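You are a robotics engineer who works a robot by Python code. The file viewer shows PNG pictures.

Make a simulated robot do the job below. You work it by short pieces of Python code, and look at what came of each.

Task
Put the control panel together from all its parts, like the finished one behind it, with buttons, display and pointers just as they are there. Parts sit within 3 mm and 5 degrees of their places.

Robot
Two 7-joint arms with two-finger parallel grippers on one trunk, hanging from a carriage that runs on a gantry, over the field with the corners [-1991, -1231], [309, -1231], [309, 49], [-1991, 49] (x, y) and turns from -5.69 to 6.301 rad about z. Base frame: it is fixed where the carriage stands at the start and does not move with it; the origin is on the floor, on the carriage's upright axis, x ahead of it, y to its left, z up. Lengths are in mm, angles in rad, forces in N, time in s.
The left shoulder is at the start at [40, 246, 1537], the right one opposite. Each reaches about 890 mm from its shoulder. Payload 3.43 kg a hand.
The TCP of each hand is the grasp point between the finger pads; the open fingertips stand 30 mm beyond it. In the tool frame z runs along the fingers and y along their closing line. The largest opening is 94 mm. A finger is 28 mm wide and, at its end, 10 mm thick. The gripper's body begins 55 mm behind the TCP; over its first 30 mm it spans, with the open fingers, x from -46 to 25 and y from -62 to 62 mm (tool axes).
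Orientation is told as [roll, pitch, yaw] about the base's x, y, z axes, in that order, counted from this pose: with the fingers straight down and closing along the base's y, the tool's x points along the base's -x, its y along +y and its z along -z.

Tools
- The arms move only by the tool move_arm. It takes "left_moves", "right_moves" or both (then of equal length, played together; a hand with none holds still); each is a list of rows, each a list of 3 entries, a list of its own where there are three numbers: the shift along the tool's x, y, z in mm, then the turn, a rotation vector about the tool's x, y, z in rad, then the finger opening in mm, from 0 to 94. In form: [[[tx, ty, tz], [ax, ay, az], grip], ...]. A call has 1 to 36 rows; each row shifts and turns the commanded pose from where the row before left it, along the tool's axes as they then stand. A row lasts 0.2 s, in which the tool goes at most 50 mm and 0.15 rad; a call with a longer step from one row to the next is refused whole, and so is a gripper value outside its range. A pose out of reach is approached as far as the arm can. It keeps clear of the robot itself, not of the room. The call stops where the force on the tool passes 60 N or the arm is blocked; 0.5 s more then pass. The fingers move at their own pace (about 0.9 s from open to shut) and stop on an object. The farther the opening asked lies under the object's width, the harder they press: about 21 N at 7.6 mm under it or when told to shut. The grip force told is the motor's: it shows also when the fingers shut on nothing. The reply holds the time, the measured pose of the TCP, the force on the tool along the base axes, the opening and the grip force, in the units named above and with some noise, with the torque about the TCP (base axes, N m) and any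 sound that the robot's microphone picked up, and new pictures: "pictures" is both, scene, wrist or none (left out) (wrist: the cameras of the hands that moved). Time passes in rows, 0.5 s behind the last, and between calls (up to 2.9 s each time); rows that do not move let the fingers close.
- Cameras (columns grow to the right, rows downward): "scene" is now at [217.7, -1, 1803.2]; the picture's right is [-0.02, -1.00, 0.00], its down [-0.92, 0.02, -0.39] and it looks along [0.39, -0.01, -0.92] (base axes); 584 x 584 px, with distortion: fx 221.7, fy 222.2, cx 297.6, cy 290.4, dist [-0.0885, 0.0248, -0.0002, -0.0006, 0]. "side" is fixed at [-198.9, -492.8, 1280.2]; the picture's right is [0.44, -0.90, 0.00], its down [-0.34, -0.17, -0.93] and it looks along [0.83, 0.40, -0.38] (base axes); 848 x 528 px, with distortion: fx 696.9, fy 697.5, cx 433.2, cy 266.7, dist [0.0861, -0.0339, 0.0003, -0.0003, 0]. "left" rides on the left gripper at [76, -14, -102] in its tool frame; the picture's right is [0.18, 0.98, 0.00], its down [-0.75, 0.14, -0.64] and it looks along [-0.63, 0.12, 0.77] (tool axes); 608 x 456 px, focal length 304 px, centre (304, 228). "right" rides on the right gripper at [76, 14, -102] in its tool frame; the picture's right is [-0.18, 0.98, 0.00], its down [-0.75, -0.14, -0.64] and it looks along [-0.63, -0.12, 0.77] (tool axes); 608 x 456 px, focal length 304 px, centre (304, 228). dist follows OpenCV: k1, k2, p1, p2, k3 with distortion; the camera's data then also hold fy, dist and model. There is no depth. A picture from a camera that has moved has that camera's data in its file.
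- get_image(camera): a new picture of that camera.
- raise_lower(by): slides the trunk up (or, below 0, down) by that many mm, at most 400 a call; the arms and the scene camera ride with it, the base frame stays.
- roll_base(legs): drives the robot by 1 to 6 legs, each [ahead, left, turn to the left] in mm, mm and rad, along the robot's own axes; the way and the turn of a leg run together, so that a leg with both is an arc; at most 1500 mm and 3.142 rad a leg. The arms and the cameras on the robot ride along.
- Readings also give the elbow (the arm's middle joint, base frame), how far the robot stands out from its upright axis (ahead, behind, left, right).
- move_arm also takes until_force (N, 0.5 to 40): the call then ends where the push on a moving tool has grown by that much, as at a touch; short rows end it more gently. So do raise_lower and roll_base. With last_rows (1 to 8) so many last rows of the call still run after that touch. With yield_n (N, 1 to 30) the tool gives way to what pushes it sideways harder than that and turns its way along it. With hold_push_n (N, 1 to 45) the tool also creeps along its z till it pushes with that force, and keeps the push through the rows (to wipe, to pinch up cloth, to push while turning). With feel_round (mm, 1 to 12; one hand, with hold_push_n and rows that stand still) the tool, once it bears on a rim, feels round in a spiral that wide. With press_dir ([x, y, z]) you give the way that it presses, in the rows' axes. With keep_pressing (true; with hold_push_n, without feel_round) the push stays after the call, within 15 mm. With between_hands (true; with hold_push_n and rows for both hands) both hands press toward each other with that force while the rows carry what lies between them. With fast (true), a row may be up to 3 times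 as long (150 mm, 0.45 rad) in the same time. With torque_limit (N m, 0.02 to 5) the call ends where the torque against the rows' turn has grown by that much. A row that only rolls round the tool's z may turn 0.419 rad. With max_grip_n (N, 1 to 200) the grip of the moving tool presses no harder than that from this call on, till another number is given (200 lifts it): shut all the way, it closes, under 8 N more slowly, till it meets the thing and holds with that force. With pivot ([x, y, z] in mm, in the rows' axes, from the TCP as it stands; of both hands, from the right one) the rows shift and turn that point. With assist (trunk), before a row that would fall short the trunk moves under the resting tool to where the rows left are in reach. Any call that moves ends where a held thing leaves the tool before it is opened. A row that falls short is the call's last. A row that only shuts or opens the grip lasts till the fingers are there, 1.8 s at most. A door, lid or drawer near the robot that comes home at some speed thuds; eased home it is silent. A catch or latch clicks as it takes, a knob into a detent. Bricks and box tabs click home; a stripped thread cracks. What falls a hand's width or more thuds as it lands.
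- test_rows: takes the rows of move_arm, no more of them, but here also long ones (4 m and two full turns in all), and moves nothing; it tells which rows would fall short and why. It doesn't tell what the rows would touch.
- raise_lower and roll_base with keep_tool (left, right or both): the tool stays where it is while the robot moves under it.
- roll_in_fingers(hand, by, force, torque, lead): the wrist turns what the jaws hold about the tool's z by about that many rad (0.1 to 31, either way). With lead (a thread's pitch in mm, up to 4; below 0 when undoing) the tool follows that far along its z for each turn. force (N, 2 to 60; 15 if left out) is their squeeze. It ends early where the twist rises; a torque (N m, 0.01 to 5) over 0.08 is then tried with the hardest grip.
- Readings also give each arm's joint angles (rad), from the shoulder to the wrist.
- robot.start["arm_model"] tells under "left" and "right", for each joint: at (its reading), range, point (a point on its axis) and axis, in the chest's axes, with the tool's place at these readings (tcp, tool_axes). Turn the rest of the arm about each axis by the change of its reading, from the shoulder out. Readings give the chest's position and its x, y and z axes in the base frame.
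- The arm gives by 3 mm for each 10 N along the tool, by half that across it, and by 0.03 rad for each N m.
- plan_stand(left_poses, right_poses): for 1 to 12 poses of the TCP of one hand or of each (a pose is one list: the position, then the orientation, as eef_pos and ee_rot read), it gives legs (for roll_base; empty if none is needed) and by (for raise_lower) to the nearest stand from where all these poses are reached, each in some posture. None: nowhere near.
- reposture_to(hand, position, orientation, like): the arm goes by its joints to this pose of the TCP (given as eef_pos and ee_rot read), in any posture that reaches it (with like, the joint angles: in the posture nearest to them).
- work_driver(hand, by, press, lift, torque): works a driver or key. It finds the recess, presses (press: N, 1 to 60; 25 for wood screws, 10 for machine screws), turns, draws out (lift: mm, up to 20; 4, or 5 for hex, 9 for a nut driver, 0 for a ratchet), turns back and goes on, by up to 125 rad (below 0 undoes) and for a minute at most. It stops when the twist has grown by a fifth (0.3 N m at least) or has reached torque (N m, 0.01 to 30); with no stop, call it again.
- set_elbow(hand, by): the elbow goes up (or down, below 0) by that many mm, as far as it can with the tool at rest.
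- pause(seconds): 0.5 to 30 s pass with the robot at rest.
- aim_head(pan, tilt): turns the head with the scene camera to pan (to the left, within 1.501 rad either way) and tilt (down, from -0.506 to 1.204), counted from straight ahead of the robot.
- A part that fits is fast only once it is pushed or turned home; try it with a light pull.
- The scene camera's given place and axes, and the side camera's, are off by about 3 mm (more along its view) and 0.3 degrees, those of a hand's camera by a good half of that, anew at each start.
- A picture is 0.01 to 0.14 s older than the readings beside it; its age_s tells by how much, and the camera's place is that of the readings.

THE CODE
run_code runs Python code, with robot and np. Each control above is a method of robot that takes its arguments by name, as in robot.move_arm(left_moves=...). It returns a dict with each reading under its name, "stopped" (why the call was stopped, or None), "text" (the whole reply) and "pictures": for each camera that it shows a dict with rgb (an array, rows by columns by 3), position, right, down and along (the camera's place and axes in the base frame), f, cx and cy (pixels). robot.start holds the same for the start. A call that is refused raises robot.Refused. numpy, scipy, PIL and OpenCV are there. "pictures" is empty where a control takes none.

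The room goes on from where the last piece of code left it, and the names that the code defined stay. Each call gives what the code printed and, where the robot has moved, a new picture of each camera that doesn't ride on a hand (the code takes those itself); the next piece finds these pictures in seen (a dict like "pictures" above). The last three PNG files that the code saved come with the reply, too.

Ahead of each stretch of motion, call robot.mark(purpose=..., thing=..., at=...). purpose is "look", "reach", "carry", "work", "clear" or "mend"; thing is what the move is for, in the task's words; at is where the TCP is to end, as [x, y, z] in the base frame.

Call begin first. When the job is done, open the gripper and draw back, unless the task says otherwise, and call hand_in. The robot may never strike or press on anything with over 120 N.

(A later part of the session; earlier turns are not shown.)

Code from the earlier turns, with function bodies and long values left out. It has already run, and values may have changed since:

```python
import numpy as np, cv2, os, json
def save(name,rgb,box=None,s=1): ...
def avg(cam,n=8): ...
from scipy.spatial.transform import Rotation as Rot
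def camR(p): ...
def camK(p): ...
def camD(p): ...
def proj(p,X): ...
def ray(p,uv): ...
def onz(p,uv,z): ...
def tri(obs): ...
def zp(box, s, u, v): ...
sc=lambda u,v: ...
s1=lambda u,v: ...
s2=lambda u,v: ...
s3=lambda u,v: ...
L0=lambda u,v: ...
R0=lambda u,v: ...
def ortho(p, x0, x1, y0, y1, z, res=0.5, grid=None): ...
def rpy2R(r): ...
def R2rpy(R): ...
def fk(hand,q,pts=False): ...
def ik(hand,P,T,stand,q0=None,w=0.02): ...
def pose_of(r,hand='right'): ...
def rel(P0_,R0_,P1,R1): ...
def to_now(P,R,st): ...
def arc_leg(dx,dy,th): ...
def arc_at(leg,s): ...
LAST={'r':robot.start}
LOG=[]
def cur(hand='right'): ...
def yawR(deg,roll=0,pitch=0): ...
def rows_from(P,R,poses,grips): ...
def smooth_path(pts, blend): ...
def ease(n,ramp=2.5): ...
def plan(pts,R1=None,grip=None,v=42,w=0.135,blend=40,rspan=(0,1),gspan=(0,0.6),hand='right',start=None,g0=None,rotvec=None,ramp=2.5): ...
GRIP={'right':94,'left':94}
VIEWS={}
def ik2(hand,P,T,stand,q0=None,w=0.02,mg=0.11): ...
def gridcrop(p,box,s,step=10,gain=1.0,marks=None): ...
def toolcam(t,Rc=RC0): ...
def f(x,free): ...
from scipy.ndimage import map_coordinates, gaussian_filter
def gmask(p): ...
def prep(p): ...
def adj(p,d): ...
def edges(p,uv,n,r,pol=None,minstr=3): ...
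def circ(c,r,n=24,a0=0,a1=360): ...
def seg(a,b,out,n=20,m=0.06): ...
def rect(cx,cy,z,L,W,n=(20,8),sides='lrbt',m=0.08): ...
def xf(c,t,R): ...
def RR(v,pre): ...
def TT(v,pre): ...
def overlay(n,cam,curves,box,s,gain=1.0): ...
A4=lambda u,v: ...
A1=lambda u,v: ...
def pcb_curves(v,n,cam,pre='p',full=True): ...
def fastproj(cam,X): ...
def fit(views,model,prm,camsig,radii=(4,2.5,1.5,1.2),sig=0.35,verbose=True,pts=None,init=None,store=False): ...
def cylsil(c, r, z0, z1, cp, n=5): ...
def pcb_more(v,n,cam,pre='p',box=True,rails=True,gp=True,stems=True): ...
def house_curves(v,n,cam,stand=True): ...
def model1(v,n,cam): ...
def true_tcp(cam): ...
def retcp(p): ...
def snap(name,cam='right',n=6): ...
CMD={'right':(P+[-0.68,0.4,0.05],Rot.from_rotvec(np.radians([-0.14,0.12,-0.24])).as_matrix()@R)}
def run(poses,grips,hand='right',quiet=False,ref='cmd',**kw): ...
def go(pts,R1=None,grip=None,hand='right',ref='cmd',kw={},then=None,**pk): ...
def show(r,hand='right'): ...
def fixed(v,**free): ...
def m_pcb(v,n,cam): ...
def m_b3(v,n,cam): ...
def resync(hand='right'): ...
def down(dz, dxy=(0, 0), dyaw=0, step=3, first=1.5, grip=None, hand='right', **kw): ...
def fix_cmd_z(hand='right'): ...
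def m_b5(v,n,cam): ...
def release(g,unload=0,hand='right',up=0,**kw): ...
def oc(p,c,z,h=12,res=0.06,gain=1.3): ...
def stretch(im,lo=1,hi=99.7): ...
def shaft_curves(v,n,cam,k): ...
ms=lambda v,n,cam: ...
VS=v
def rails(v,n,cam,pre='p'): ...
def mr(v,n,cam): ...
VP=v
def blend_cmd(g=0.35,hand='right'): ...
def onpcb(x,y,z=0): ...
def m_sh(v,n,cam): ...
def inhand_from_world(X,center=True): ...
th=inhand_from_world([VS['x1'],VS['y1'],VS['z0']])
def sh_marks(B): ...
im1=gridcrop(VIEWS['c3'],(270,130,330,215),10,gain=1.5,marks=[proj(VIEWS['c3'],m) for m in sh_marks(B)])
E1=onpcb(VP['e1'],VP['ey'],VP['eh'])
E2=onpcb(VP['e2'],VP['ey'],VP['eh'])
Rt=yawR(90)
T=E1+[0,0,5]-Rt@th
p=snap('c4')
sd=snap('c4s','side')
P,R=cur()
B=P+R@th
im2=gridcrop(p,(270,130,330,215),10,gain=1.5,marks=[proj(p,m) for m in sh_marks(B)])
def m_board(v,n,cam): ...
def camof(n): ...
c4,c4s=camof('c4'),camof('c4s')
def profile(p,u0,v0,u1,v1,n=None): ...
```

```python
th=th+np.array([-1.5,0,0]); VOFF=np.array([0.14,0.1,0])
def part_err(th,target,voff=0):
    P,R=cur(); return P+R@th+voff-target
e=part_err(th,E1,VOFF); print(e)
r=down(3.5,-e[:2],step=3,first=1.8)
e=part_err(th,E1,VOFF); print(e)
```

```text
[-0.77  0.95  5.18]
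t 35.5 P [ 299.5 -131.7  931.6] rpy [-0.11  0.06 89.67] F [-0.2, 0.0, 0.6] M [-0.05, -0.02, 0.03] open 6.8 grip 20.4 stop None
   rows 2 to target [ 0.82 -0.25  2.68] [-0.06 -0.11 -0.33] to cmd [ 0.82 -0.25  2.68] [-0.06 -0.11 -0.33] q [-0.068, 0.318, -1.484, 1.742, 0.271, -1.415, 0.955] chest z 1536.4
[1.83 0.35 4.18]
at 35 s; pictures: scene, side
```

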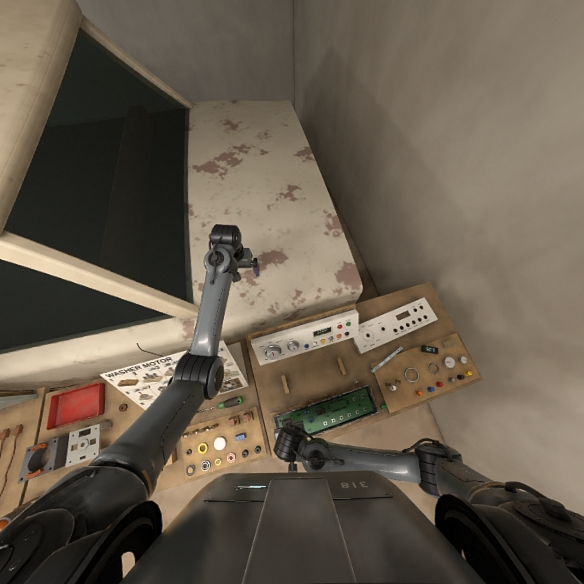

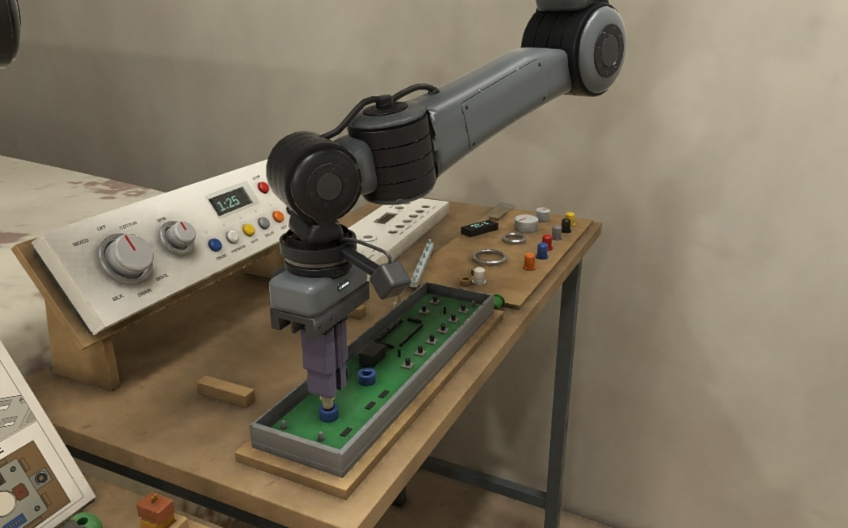

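```python
Lp=np.array([l[-1]['left_eef_pos'] for l in LOG[2:]]); print(Lp,Lp.std(0))
print(np.array([l[-1]['left_ee_rot'] for l in LOG[2:]])*1000)
print(np.array([l[-1]['chest position'] for l in LOG[2:]]))
def fkw(r,hand='right'):
    P,T=fk(hand,r[hand+'_joint angles']); A=np.array(r['chest axes']).T
    u,s,vt=np.linalg.svd(A); A=u@vt
    return np.array(r['chest position'])+A@P, A@T
for l in LOG[2:]:
    r=l[-1]; Pf,Rf=fkw(r); P,R=pose_of(r)
    print(P,'read-fk',P-Pf,np.degrees(Rot.from_matrix(R@Rf.T).as_rotvec()),'fk-cmd',(Pf-l[1][0]) if len(l)==3 else '')
p=snap('c5'); sd=snap('c5s','side')
v,cams,ds=fit(['c5'],m_board,fixed(VP),{'c5':(2,0.002)},radii=(5,3,2,1.2),store=True)
v,cams,ds=fit(['c4'],m_board,fixed(VP),{'c4':(2,0.002)},radii=(3,2,1.2),store=True)
for n in('c4','c5'):
    Pt_,Rt_=true_tcp(camof(n)); print(n,Pt_,np.degrees(R2rpy(Rt_)),'foot-socket',Pt_+Rt_@th-E1)
```

```text
[[ 278.2  422.8 1103.5]
 [ 278.3  422.8 1103.5]
 [ 280.4  422.8 1104.8]
 [ 280.9  422.6 1104.6]
 [ 280.3  423.3 1104.3]
 [ 279.6  422.6 1103.5]
 [ 279.6  422.7 1103.5]
 [ 279.6  422.7 1103.5]
 [ 279.6  422.6 1103.4]
 [ 279.6  422.6 1103.4]
 [ 279.6  422.6 1103.4]] [0.77 0.2  0.51]
[[   1.    2. 1299.]
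 [   1.    2. 1299.]
 [   1.    2. 1299.]
 [   1.    2. 1299.]
 [   1.    2. 1299.]
 [   1.    2. 1299.]
 [   1.    2. 1299.]
 [   1.    2. 1299.]
 [   1.    2. 1299.]
 [   1.    2. 1299.]
 [   1.    2. 1299.]]
[[ 303.7 -202.7 1536.5]
 [ 303.7 -202.7 1536.4]
 [ 303.7 -202.6 1536.4]
 [ 304.  -202.7 1536.4]
 [ 304.1 -202.6 1536.7]
 [ 303.7 -202.7 1536.4]
 [ 303.8 -202.6 1536.4]
 [ 303.7 -202.6 1536.4]
 [ 303.7 -202.6 1536.4]
 [ 303.8 -202.7 1536.5]
 [ 303.7 -202.6 1536.4]]
[416.5  35.8 927.7] read-fk [0.08 0.95 0.6 ] [-0.02  0.04 -0.11] fk-cmd 
[419.   34.7 890.5] read-fk [1.45 0.66 0.64] [-0.11 -0.12  0.07] fk-cmd 
[ 416.6 -114.6  913.7] read-fk [1.12 0.05 0.61] [-0.01 -0.04  0.2 ] fk-cmd [-0.9   1.3  -0.73]
[ 416.4 -114.3  900.1] read-fk [0.98 1.8  0.37] [ 0.03 -0.09  0.01] fk-cmd [-0.76  0.65  2.91]
[ 416.4 -114.6  900. ] read-fk [1.06 0.73 0.09] [-0.01 -0.03  0.02] fk-cmd [-0.84  1.42  4.31]
[ 416.6 -116.3  898.7] read-fk [0.84 1.26 0.44] [0.05 0.14 0.01] fk-cmd [-0.42 -0.81 -1.34]
[441.4 -61.1 927.6] read-fk [1.04 0.1  0.67] [ 0.05 -0.05  0.11] fk-cmd [-0.64  0.8  -1.07]
[520.6 -49.6 914.8] read-fk [-0.08  0.4   0.44] [ 0.15 -0.05  0.22] fk-cmd [-0.32  1.   -2.64]
[522.6 -48.  890.7] read-fk [0.18 1.54 0.17] [-0.04  0.06  0.1 ] fk-cmd [-0.17  0.03 -0.97]
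[ 296.9 -131.1  932.6] read-fk [-0.09  1.32  0.32] [-0.01  0.01 -0.  ] fk-cmd [-0.91 -1.92 -0.14]
[ 299.5 -131.7  931.6] read-fk [1.24 0.3  1.83] [-0.08 -0.04  0.02] fk-cmd [-0.41 -0.55  0.85]

   c5 150 med|r| 0.26 [-1.19  0.2  -2.08  0.58 -1.21 -2.27]

   c4 155 med|r| 0.26 [-0.31 -0.03 -0.25  0.77 -1.73 -2.53]
c4 [ 296.95 -131.09  932.43] [-0.21  0.01 89.52] foot-socket [-0.78  0.9   5.01]
c5 [ 298.6  -131.47  929.58] [-0.18  0.02 89.54] foot-socket [0.85 0.51 2.16]
at 35 s; pictures: none, as the robot has not moved
```

```python
def locate(name,model=None,prm_=None,sig=(1.0,0.002),radii=(4,2.5,1.5,1.2),verbose=False):
    p=snap(name)
    v,cams,ds=fit([name],model or m_board,prm_ or fixed(VP),{name:sig},radii=radii,store=True,verbose=verbose)
    return true_tcp(camof(name))
r=down(15,(-0.5,-0.5),step=2.5,first=1,until_force=5)
Pt_,Rt_=locate('c6'); print('foot-socket',Pt_+Rt_@th-E1)
sd=snap('c6s','side'); save('o2.png',gridcrop(sd,(290,350,370,440),10,gain=1.3))
```

```text
t 36.6 P [ 297.8 -131.4  928.3] rpy [-0.11  0.06 89.67] F [0.3, -0.1, -0.1] M [0.01, 0.01, 0.0] open 6.8 grip 21.8 stop stopped in row 3 (right hand): the force on the tool changed by as much as was asked; the commanded pose now lies on the row's line, as far along as the tool got
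   >> stopped in row 3 (right hand): the force on the tool changed by as much as was asked; the commanded pose now lies on the row's line, as far along as the tool got
   rows 7 to target [-0.38  0.55 14.38] [-0.06 -0.11 -0.33] to cmd [-0.38  0.55 14.38] [-0.06 -0.11 -0.33] q [-0.068, 0.314, -1.485, 1.733, 0.271, -1.41, 0.955] chest z 1536.4
foot-socket [-0.26  0.05  0.21]
at 37 s; pictures: scene, side, o2.png
```

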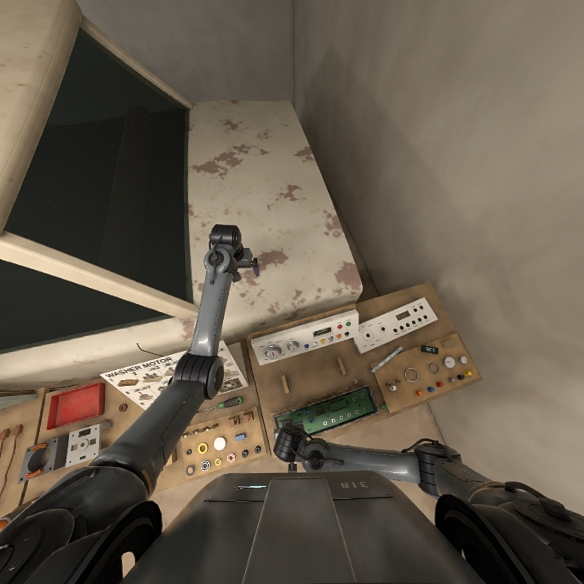

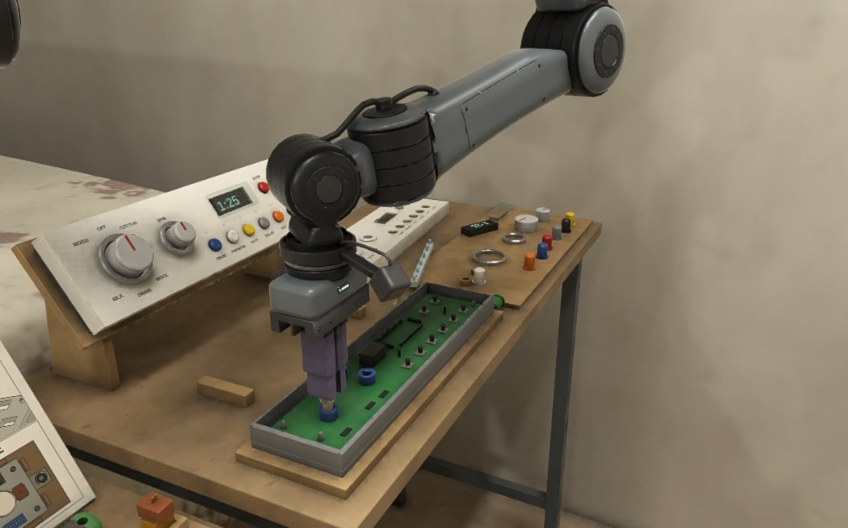

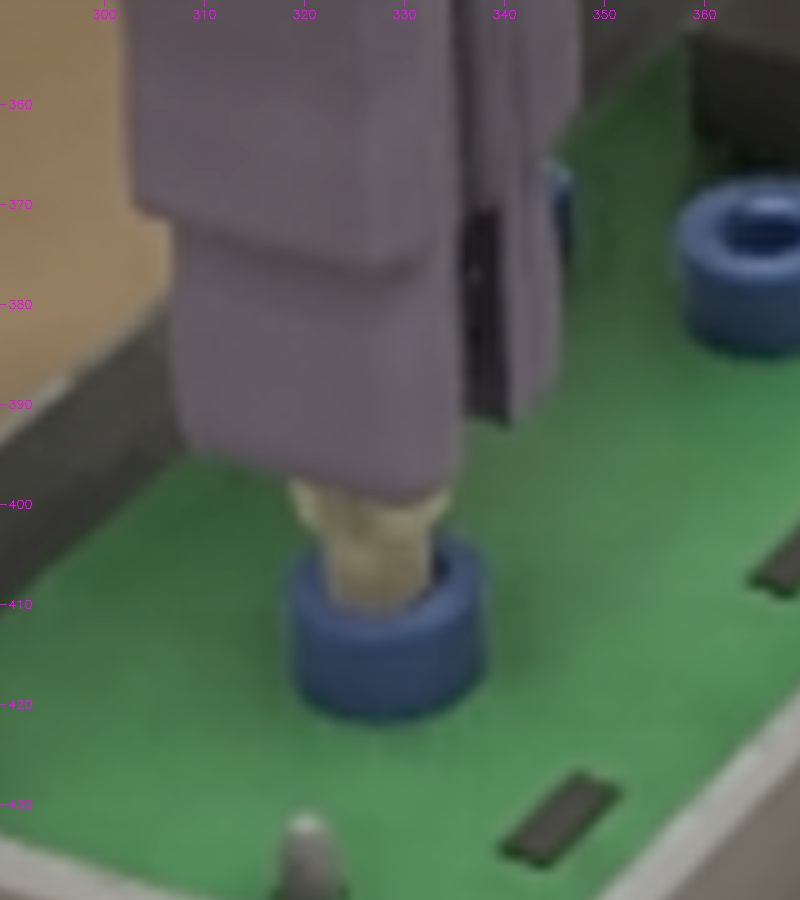

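```python
fix_cmd_z()
def still(n=3,hand='right',**kw):
    r=robot.move_arm(**{hand+'_moves':[[[0,0,0],[0,0,0],GRIP[hand]]]*n},**kw); LAST['r']=r; show(r,hand); return r
robot.mark(purpose='work',thing='knob shaft',at=[297.9,-132,917])
r=still(3,hold_push_n=10,feel_round=2.5)
Pt_,Rt_=locate('c7'); print(Pt_,'foot-socket',Pt_+Rt_@th-E1)
sd=snap('c7s','side'); save('o2.png',gridcrop(sd,(290,350,370,440),10,gain=1.3))
```

```text
t 54.4 P [ 299.8 -136.2  917.5] rpy [ 0.86 -0.97 88.98] F [-4.0, 6.0, 7.1] M [0.25, 0.16, 0.02] open 7.0 grip 21.1 stop None
   >> the right tool went since the first touch: [2.7, -3.1, -0.7]
[ 299.47 -135.08  917.63] foot-socket [ 0.91 -2.17 -9.79]
at 54 s; pictures: scene, side, o2.png
```

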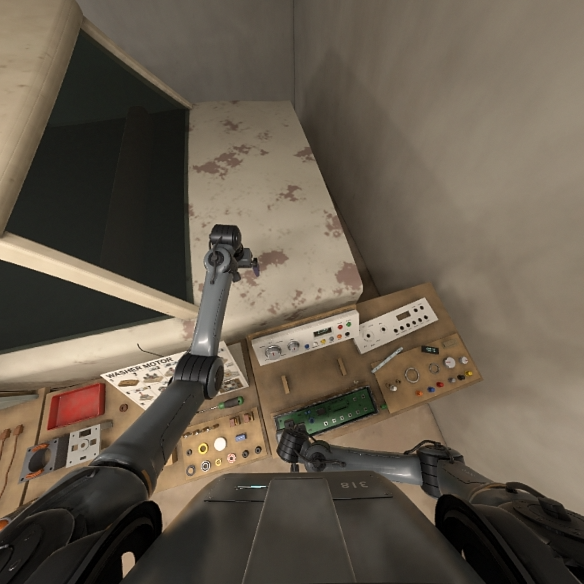

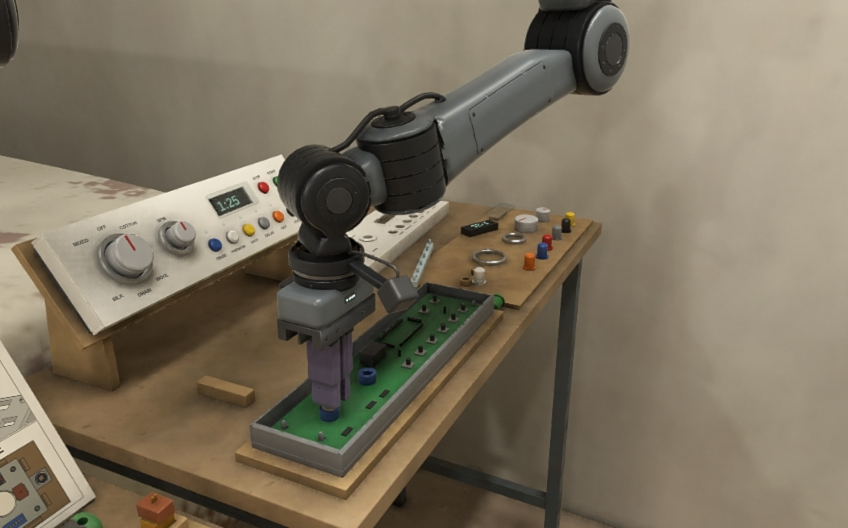

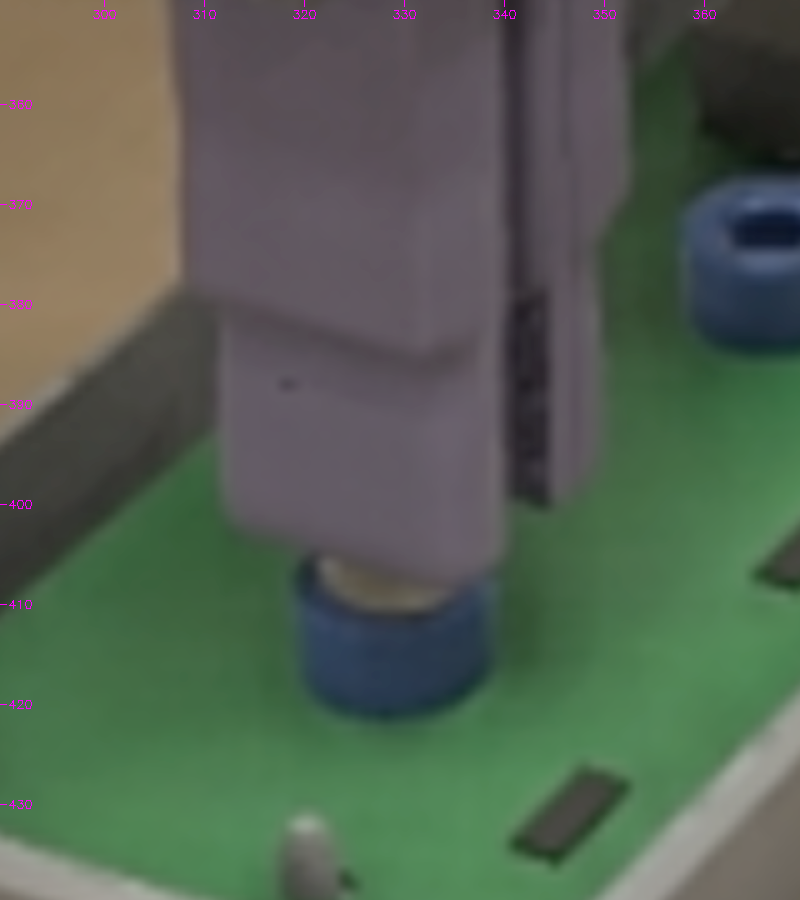

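```python
robot.mark(purpose='clear',thing='knob shaft',at=[298,-132,950])
P,R=cur()
rows=[[ (R.T@np.array([-2.2,3.6,1.8])).tolist(),[0,0,0],0],[[0,0,0],[0,0,0],24]]
r=robot.move_arm(right_moves=rows); LAST['r']=r; GRIP['right']=24; show(r)
Pt_,Rt_=locate('c8'); print(Pt_,np.degrees(R2rpy(Rt_)),fkw(r)[0])
CMD['right']=(Pt_,Rt_)
save('w.png',gridcrop(VIEWS['c8'],(240,100,370,230),8,gain=1.3))
```

```text
t 55.3 P [ 303.7 -136.4  914.8] rpy [ 0.17 -0.17 89.55] F [-0.6, 0.6, -0.6] M [0.0, -0.02, -0.03] open 23.5 grip 0.1 stop None
[ 301.87 -136.52  915.7 ] [ 0.14 -0.22 89.27] [ 302.94 -135.7   915.99]
at 55 s; pictures: scene, side, w.png
```

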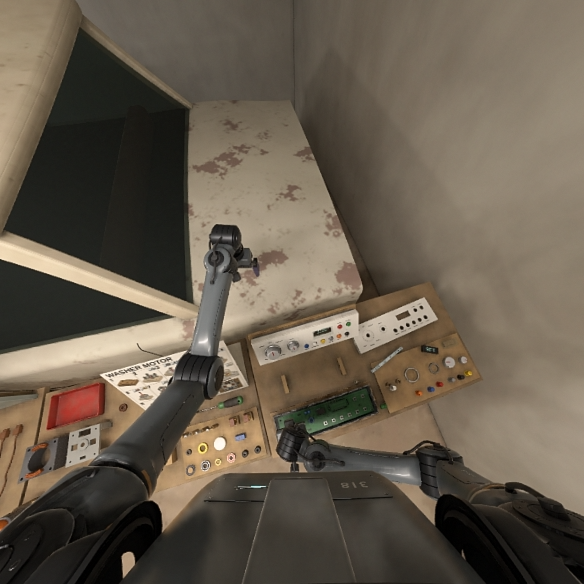

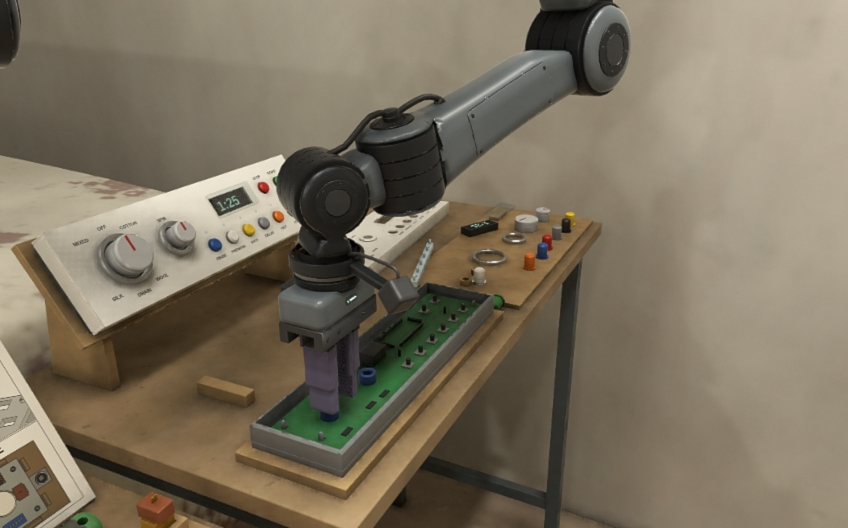

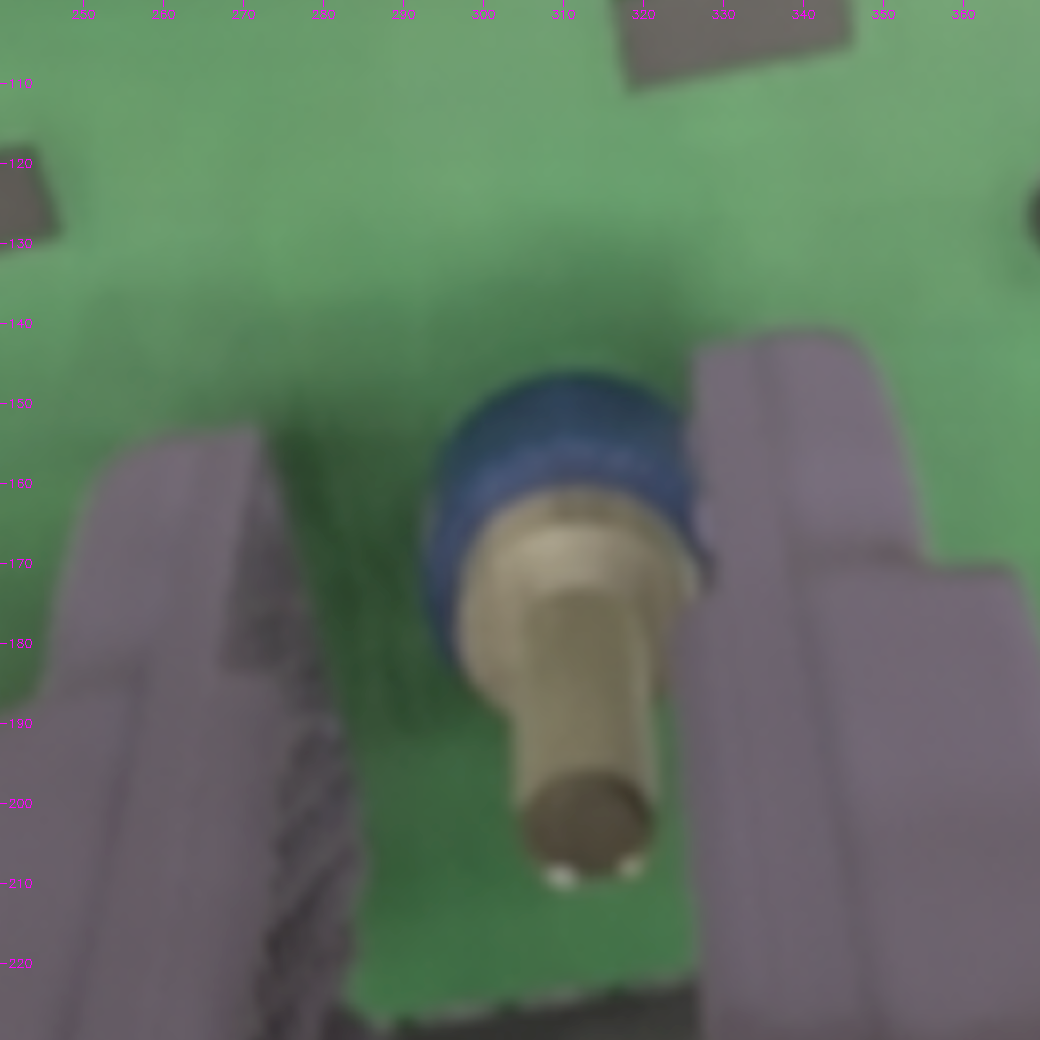

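```python
CMD['right']=(np.array([302.8,-136.2,915.5]),yawR(89.45,0.15,-0.2))
robot.mark(purpose='reach',thing='knob shaft',at=[586,-56,891.5])
P,R=CMD['right']
r=go([(P[0],P[1],955),(586,-56,950),(586,-56,915)],yawR(90),v=45,blend=20)
p=snap('d1'); sd=snap('d1s','side')
save('w.png',p['rgb'],None,2)
v,cams,ds=fit(['d1'],lambda v,n,c:shaft_curves(v,n,c,2),fixed(VS,x2=3,y2=3),{},radii=(5,3,2,1.2)); print(v['x2']-cur()[0][0],v['y2']-cur()[0][1])
save('o1.png',overlay('d1',cams['d1'],shaft_curves(v,'d1',cams['d1'],2),(260,110,345,195),8,1.3))
```

```text
t 57.8 P [585.1 -53.3 915. ] rpy [-0.11  0.17 90.07] F [0.0, -0.6, 0.5] M [0.04, -0.01, 0.0] open 23.5 grip 0.1 stop None
   rows 10 to target [-0.9  2.7  0. ] [-0.17 -0.11  0.07] to cmd [-0.9  2.7  0. ] [-0.17 -0.11  0.07] q [-0.55, 0.173, -0.099, 1.857, -0.326, -1.279, 0.215] chest z 1536.8
x2=587.03(0.08)  y2=-55.50(0.13)
   d1 43 med|r| 0.26 
1.933442145553272 -2.1973327915476446
at 58 s; pictures: scene, side, w.png, o1.png
```

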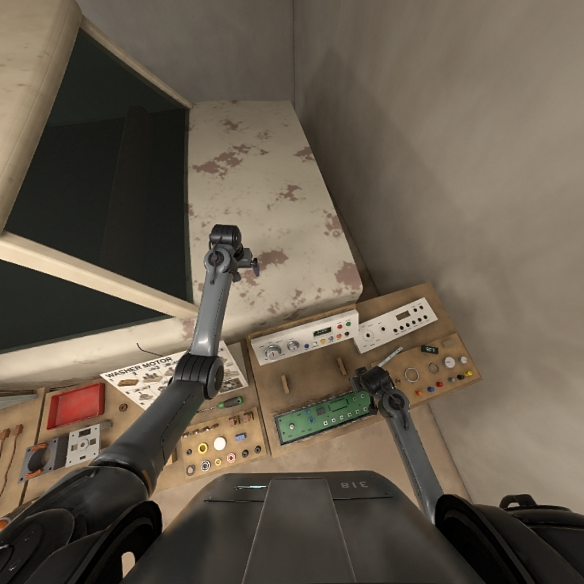

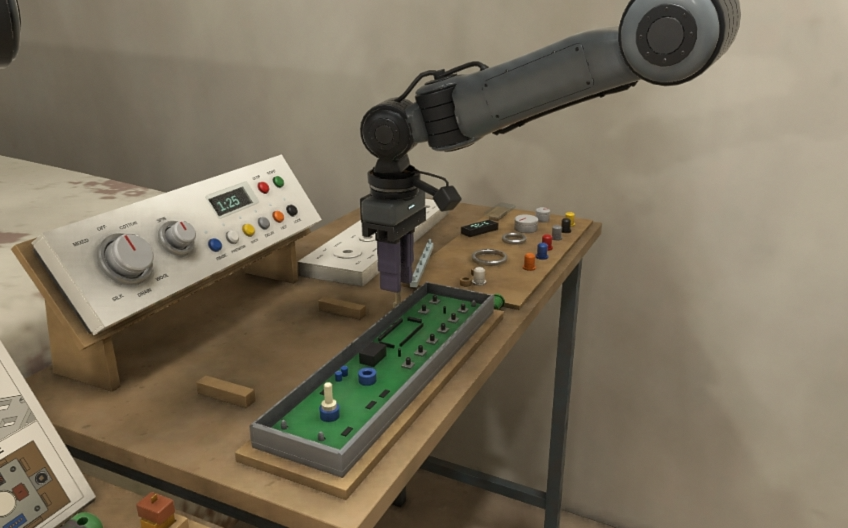

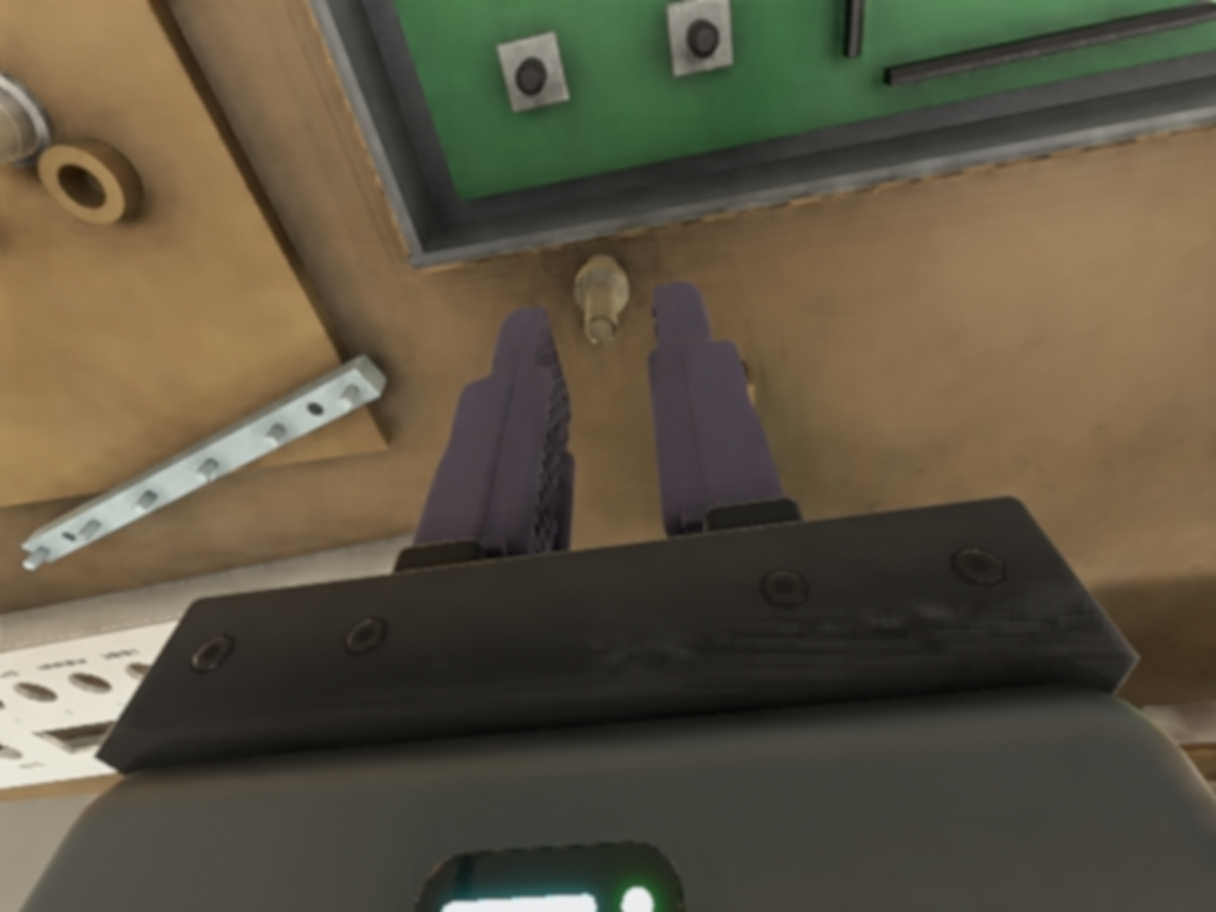

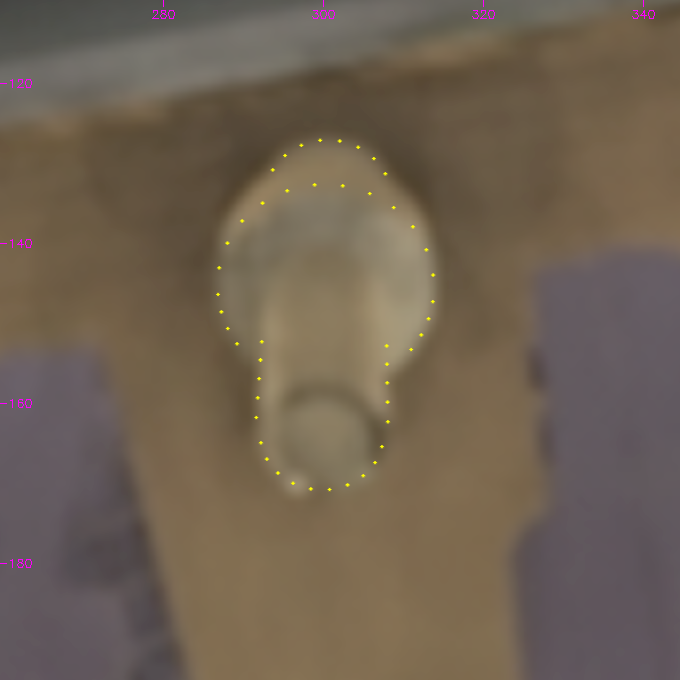

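```python
FKOFF=np.array([0.55,0.85,0.4])
def best(hand='right'):
    P,R=cur(hand); Pf,Rf=fkw(LAST['r'],hand)
    return 0.4*P+0.6*(Pf+FKOFF), Rot.from_rotvec(0.5*Rot.from_matrix(Rf@R.T).as_rotvec()).as_matrix()@R
def blend_cmd(g=0.4,hand='right'):
    P,R=CMD[hand]; Pm,Rm=best(hand)
    CMD[hand]=(P+g*(Pm-P),Rot.from_rotvec(g*Rot.from_matrix(Rm@R.T).as_rotvec()).as_matrix()@R)
def step_to(d,grip=None,then=None,R1=None,v=14,**kw):
    # shift the commanded pose by d (base axes): sideways part early, then straight down
    P,R=CMD['right']; d=np.array(d,float)
    return go([P+[d[0],d[1],0.3*d[2]],P+d],R if R1 is None else R1,grip,then=then,v=v,blend=4,**kw)
P,R=cur(); d=np.array([v['x2']-P[0],v['y2']-P[1],891-best()[0][2]]); blend_cmd(0.6)
r=step_to(d,then=0); zg=best()[0][2]; print('grasp z',zg)
p=snap('d2'); im1=gridcrop(p,(270,130,330,215),10,gain=1.5)
print(profile(p,303.5,143,302.5,168,26)[:,[1,2]].T.round(0))
th=np.array([0,0,zg-VS['z0']]); Rt=yawR(90); T=E2+[0.3,-0.3,4]-Rt@th
robot.mark(purpose='carry',thing='knob shaft',at=(T-[0,0,14]).round(1).tolist())
P,R=CMD['right']
r=go([(P[0],P[1],955),(T[0],T[1],957),T],Rt,v=40,blend=18)
Pt_,Rt_=locate('d3'); print(Pt_,'foot-socket',Pt_+Rt_@th-E2)
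p=VIEWS['d3']; sd=snap('d3s','side')
print(profile(p,303.5,143,302.5,168,26)[:,[1,2]].T.round(0))
im2=gridcrop(p,(270,130,330,215),10,gain=1.5)
save('o1.png',np.hstack([im1,im2,gridcrop(sd,(335,320,405,405),10,gain=1.3)]))
```

```text
t 59.2 P [588.1 -55.9 890.9] rpy [-0.11  0.11 90.07] F [-0.4, 0.7, 0.4] M [-0.02, 0.02, 0.01] open 6.8 grip 20.9 stop None
   rows 3 to target [ 0.24  0.09 -0.04] [-0.   -0.05  0.02] to cmd [ 0.24  0.09 -0.04] [-0.   -0.05  0.02] q [-0.527, 0.199, -0.127, 1.777, -0.295, -1.213, 0.215] chest z 1536.7
grasp z 891.5065044463693
[[143. 144. 145. 146. 147. 148. 149. 150. 151. 152. 153. 154. 155. 156. 157. 158. 159. 160. 161. 162. 163. 164. 165. 166. 167. 168.]
 [ 72.  71.  77.  80.  64.  52.  77. 107. 118. 117. 114. 107.  97.  92.  90.  83.  67.  55.  53.  53.  53.  53.  55.  62.  66.  64.]]
t 61.8 P [ 373.2 -133.9  932.9] rpy [-0.11  0.11 90.07] F [0.4, 0.3, 0.5] M [-0.01, 0.0, 0.02] open 6.7 grip 20.9 stop None
   rows 10 to target [-0.12 -1.23  0.66] [-0.11 -0.11  0.07] to cmd [-0.12 -1.23  0.66] [-0.11 -0.11  0.07] q [-0.185, 0.489, -1.307, 1.883, 0.271, -1.363, 0.799] chest z 1536.7
[ 371.56 -133.74  932.83] foot-socket [-1.27 -1.48  4.59]
[[143. 144. 145. 146. 147. 148. 149. 150. 151. 152. 153. 154. 155. 156. 157. 158. 159. 160. 161. 162. 163. 164. 165. 166. 167. 168.]
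 [ 70.  75.  79.  62.  37.  35.  56.  83. 101. 110. 112. 115. 121. 124. 124. 123. 117. 110. 106. 104. 101.  97.  94.  85.  71.  60.]]
at 62 s; pictures: scene, side, o1.png
```

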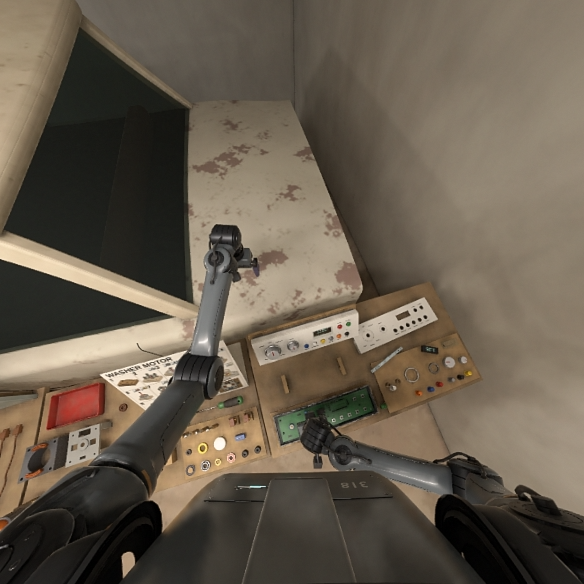

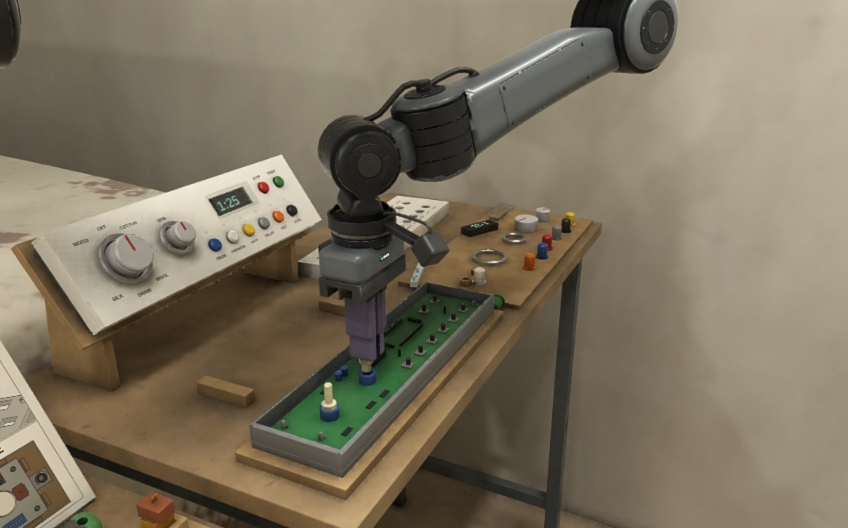

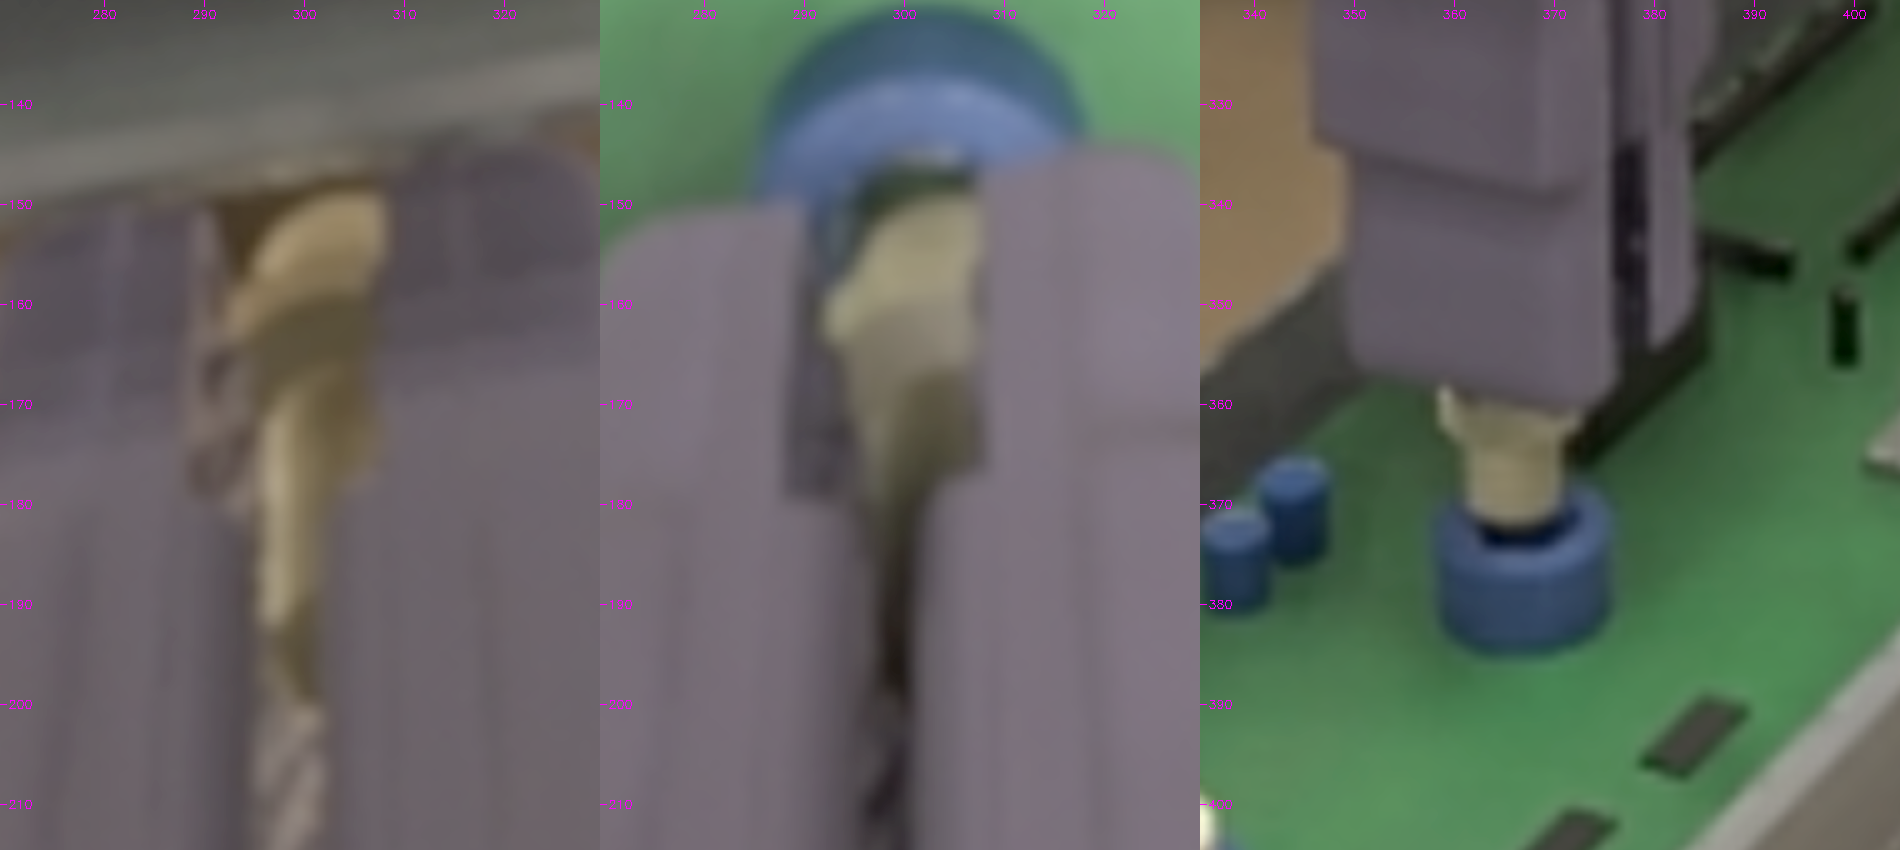

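```python
from scipy.optimize import brentq
c8=camof('c8'); u=VIEWS['c8']
print(profile(u,311.5,143,313,214,72)[:,[1,2]].T.round(0))
def near_pt(cam,C,r,z,sgn=1):
    d=cam['position'][:2]-C[:2]; d/=np.linalg.norm(d); return np.r_[C[:2]+sgn*r*d,z]
for nm,r_,row,sg in [('enc base',10.04,146.2,1),('flange bottom',7.5,160.4,1),('flange top',7.5,165.1,1),('stem base',4.05,173.4,1),('top near',3.7,196,1),('top far',3.8,210,-1)]:
    print(nm,brentq(lambda z:proj(c8,near_pt(c8,E1,r_,z,sg))[1]-row,840,930)-VP['pz'])
d3,d3s=camof('d3'),camof('d3s')
for row in (361,366,368,379,381): print(row,profile(VIEWS['d3s'],356,row,378,row,23)[:,2:].mean(1).round())
print(proj(d3s,[E2+[0,0,z] for z in (-6,0,4.6,8,17)]))
```

```text
[[143. 144. 145. 146. 147. 148. 149. 150. 151. 152. 153. 154. 155. 156. 157. 158. 159. 160. 161. 162. 163. 164. 165. 166. 167. 168. 169. 170. 171. 172. 173.
  174. 175. 176. 177. 178. 179. 180. 181. 182. 183. 184. 185. 186. 187. 188. 189. 190. 191. 192. 193. 194. 195. 196. 197. 198. 199. 200. 201. 202. 203. 204.
  205. 206. 207. 208. 209. 210. 211. 212. 213. 214.]
 [ 48.  49.  46.  33.  24.  25.  28.  28.  29.  30.  31.  35.  43.  47.  46.  45.  47.  61.  79.  88.  90.  94. 109. 129. 134. 133. 131. 130. 130. 123. 105.
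   90.  87.  86.  87.  87.  88.  88.  88.  89.  90.  91.  93.  93.  94.  95.  96.  96.  96.  96.  96.  97.  90.  75.  62.  59.  57.  56.  57.  57.  55.  55.
   54.  52.  50.  50.  55.  60.  56.  50.  47.  46.]]
enc base 1.463685723419644
flange bottom 12.115768118906999
flange top 16.916762772211655
stem base 18.862912128322137
top near 37.85725870039016
top far 38.09320441263003
361 [40. 39. 48. 99. 90. 77. 73. 76. 75. 75. 78. 80. 78. 72. 64. 69. 72. 41. 16. 13. 14. 12. 12.]
366 [ 48.  46.  45.  43.  45.  65.  91.  97. 101. 100.  95.  89.  83.  80.  74.  35.  21.  15.  21.  33.  37.  38.  39.]
368 [ 48.  47.  45.  45.  45.  64.  93.  99. 100. 101.  98.  93.  88.  85.  82.  53.  49.  47.  43.  39.  42.  43.  43.]
379 [52. 54. 49. 43. 45. 46. 47. 49. 51. 51. 52. 52. 54. 56. 53. 53. 51. 49. 45. 42. 52. 57. 56.]
381 [54. 54. 51. 37. 39. 42. 44. 46. 49. 50. 50. 52. 53. 53. 51. 49. 47. 45. 39. 39. 57. 61. 62.]
[[366.3  377.23]
 [366.14 372.54]
 [366.01 368.93]
 [365.92 366.25]
 [365.67 359.12]]
at 62 s; pictures: none, as the robot has not moved
```

```python
th[0]=-1.8
robot.mark(purpose='carry',thing='knob shaft',at=[373.3,-134,918])
r=down(19,(0.9,-0.3),step=2.5,first=1.5,until_force=10)
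Pt_,Rt_=locate('d4'); print(Pt_,'foot-socket',Pt_+Rt_@th-E2)
sd=snap('d4s','side'); save('o1.png',gridcrop(sd,(335,320,405,405),10,gain=1.3))
```

```text
t 64.1 P [ 374.5 -133.7  919.5] rpy [-0.34 -0.11 90.07] F [0.7, 1.2, 0.6] M [0.07, 0.03, 0.01] open 6.7 grip 21.1 stop stopped in row 8 (right hand): the force on the tool changed by as much as was asked; the commanded pose now lies on the row's line, as far along as the tool got
   >> stopped in row 8 (right hand): the force on the tool changed by as much as was asked; the commanded pose now lies on the row's line, as far along as the tool got
   rows 8 to target [ 0.28 -0.73  6.26] [ 0.11 -0.34  0.07] to cmd [ 0.28 -0.73  6.26] [ 0.11 -0.34  0.07] q [-0.195, 0.478, -1.292, 1.838, 0.264, -1.323, 0.796] chest z 1536.7
[ 372.91 -134.38  918.52] foot-socket [ 0.11 -0.16 -9.71]
at 64 s; pictures: scene, side, o1.png
```

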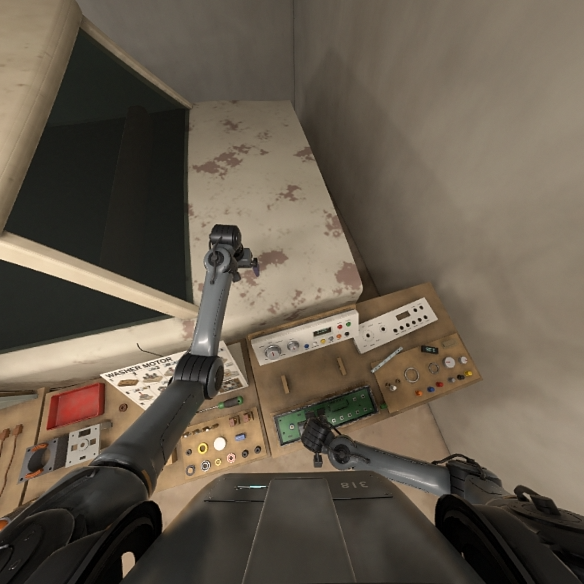

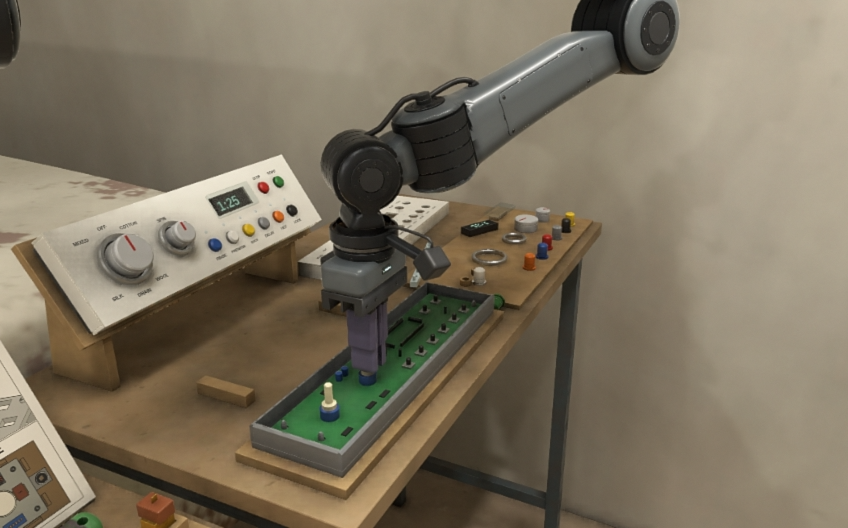

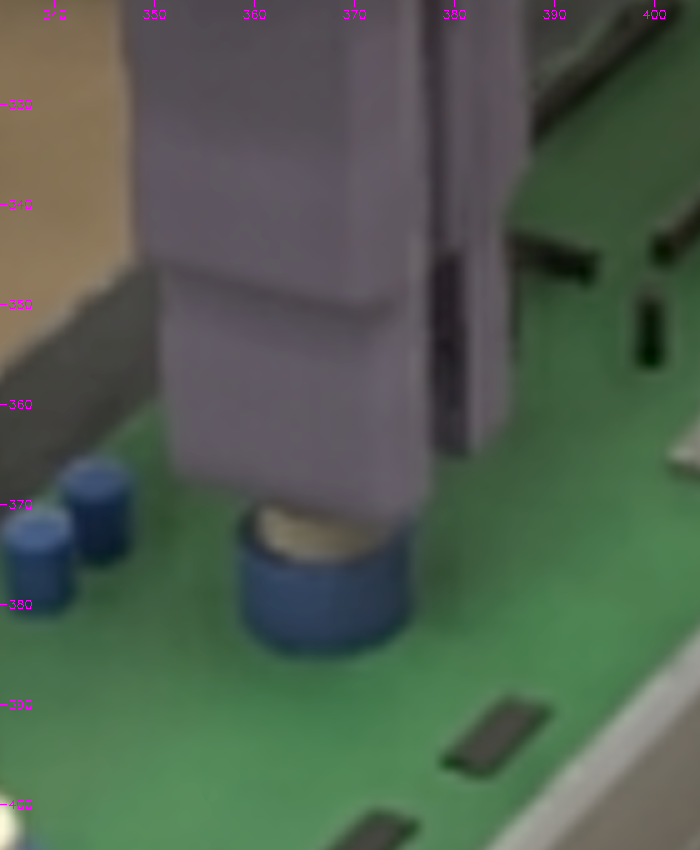

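```python
fix_cmd_z()
save('o1.png',gridcrop(VIEWS['d1'],(0,165,210,295),7,gain=1.1))
save('o2.png',np.hstack([gridcrop(VIEWS['c1s'],(400,230,445,295),12),gridcrop(VIEWS['right0'],(530,78,580,228),5)[:750].repeat(1,0)[:750] if False else cv2.resize(gridcrop(VIEWS['right0'],(530,78,580,228),5),(260,780))]))
```

```text
at 64 s; pictures: o1.png, o2.png
```

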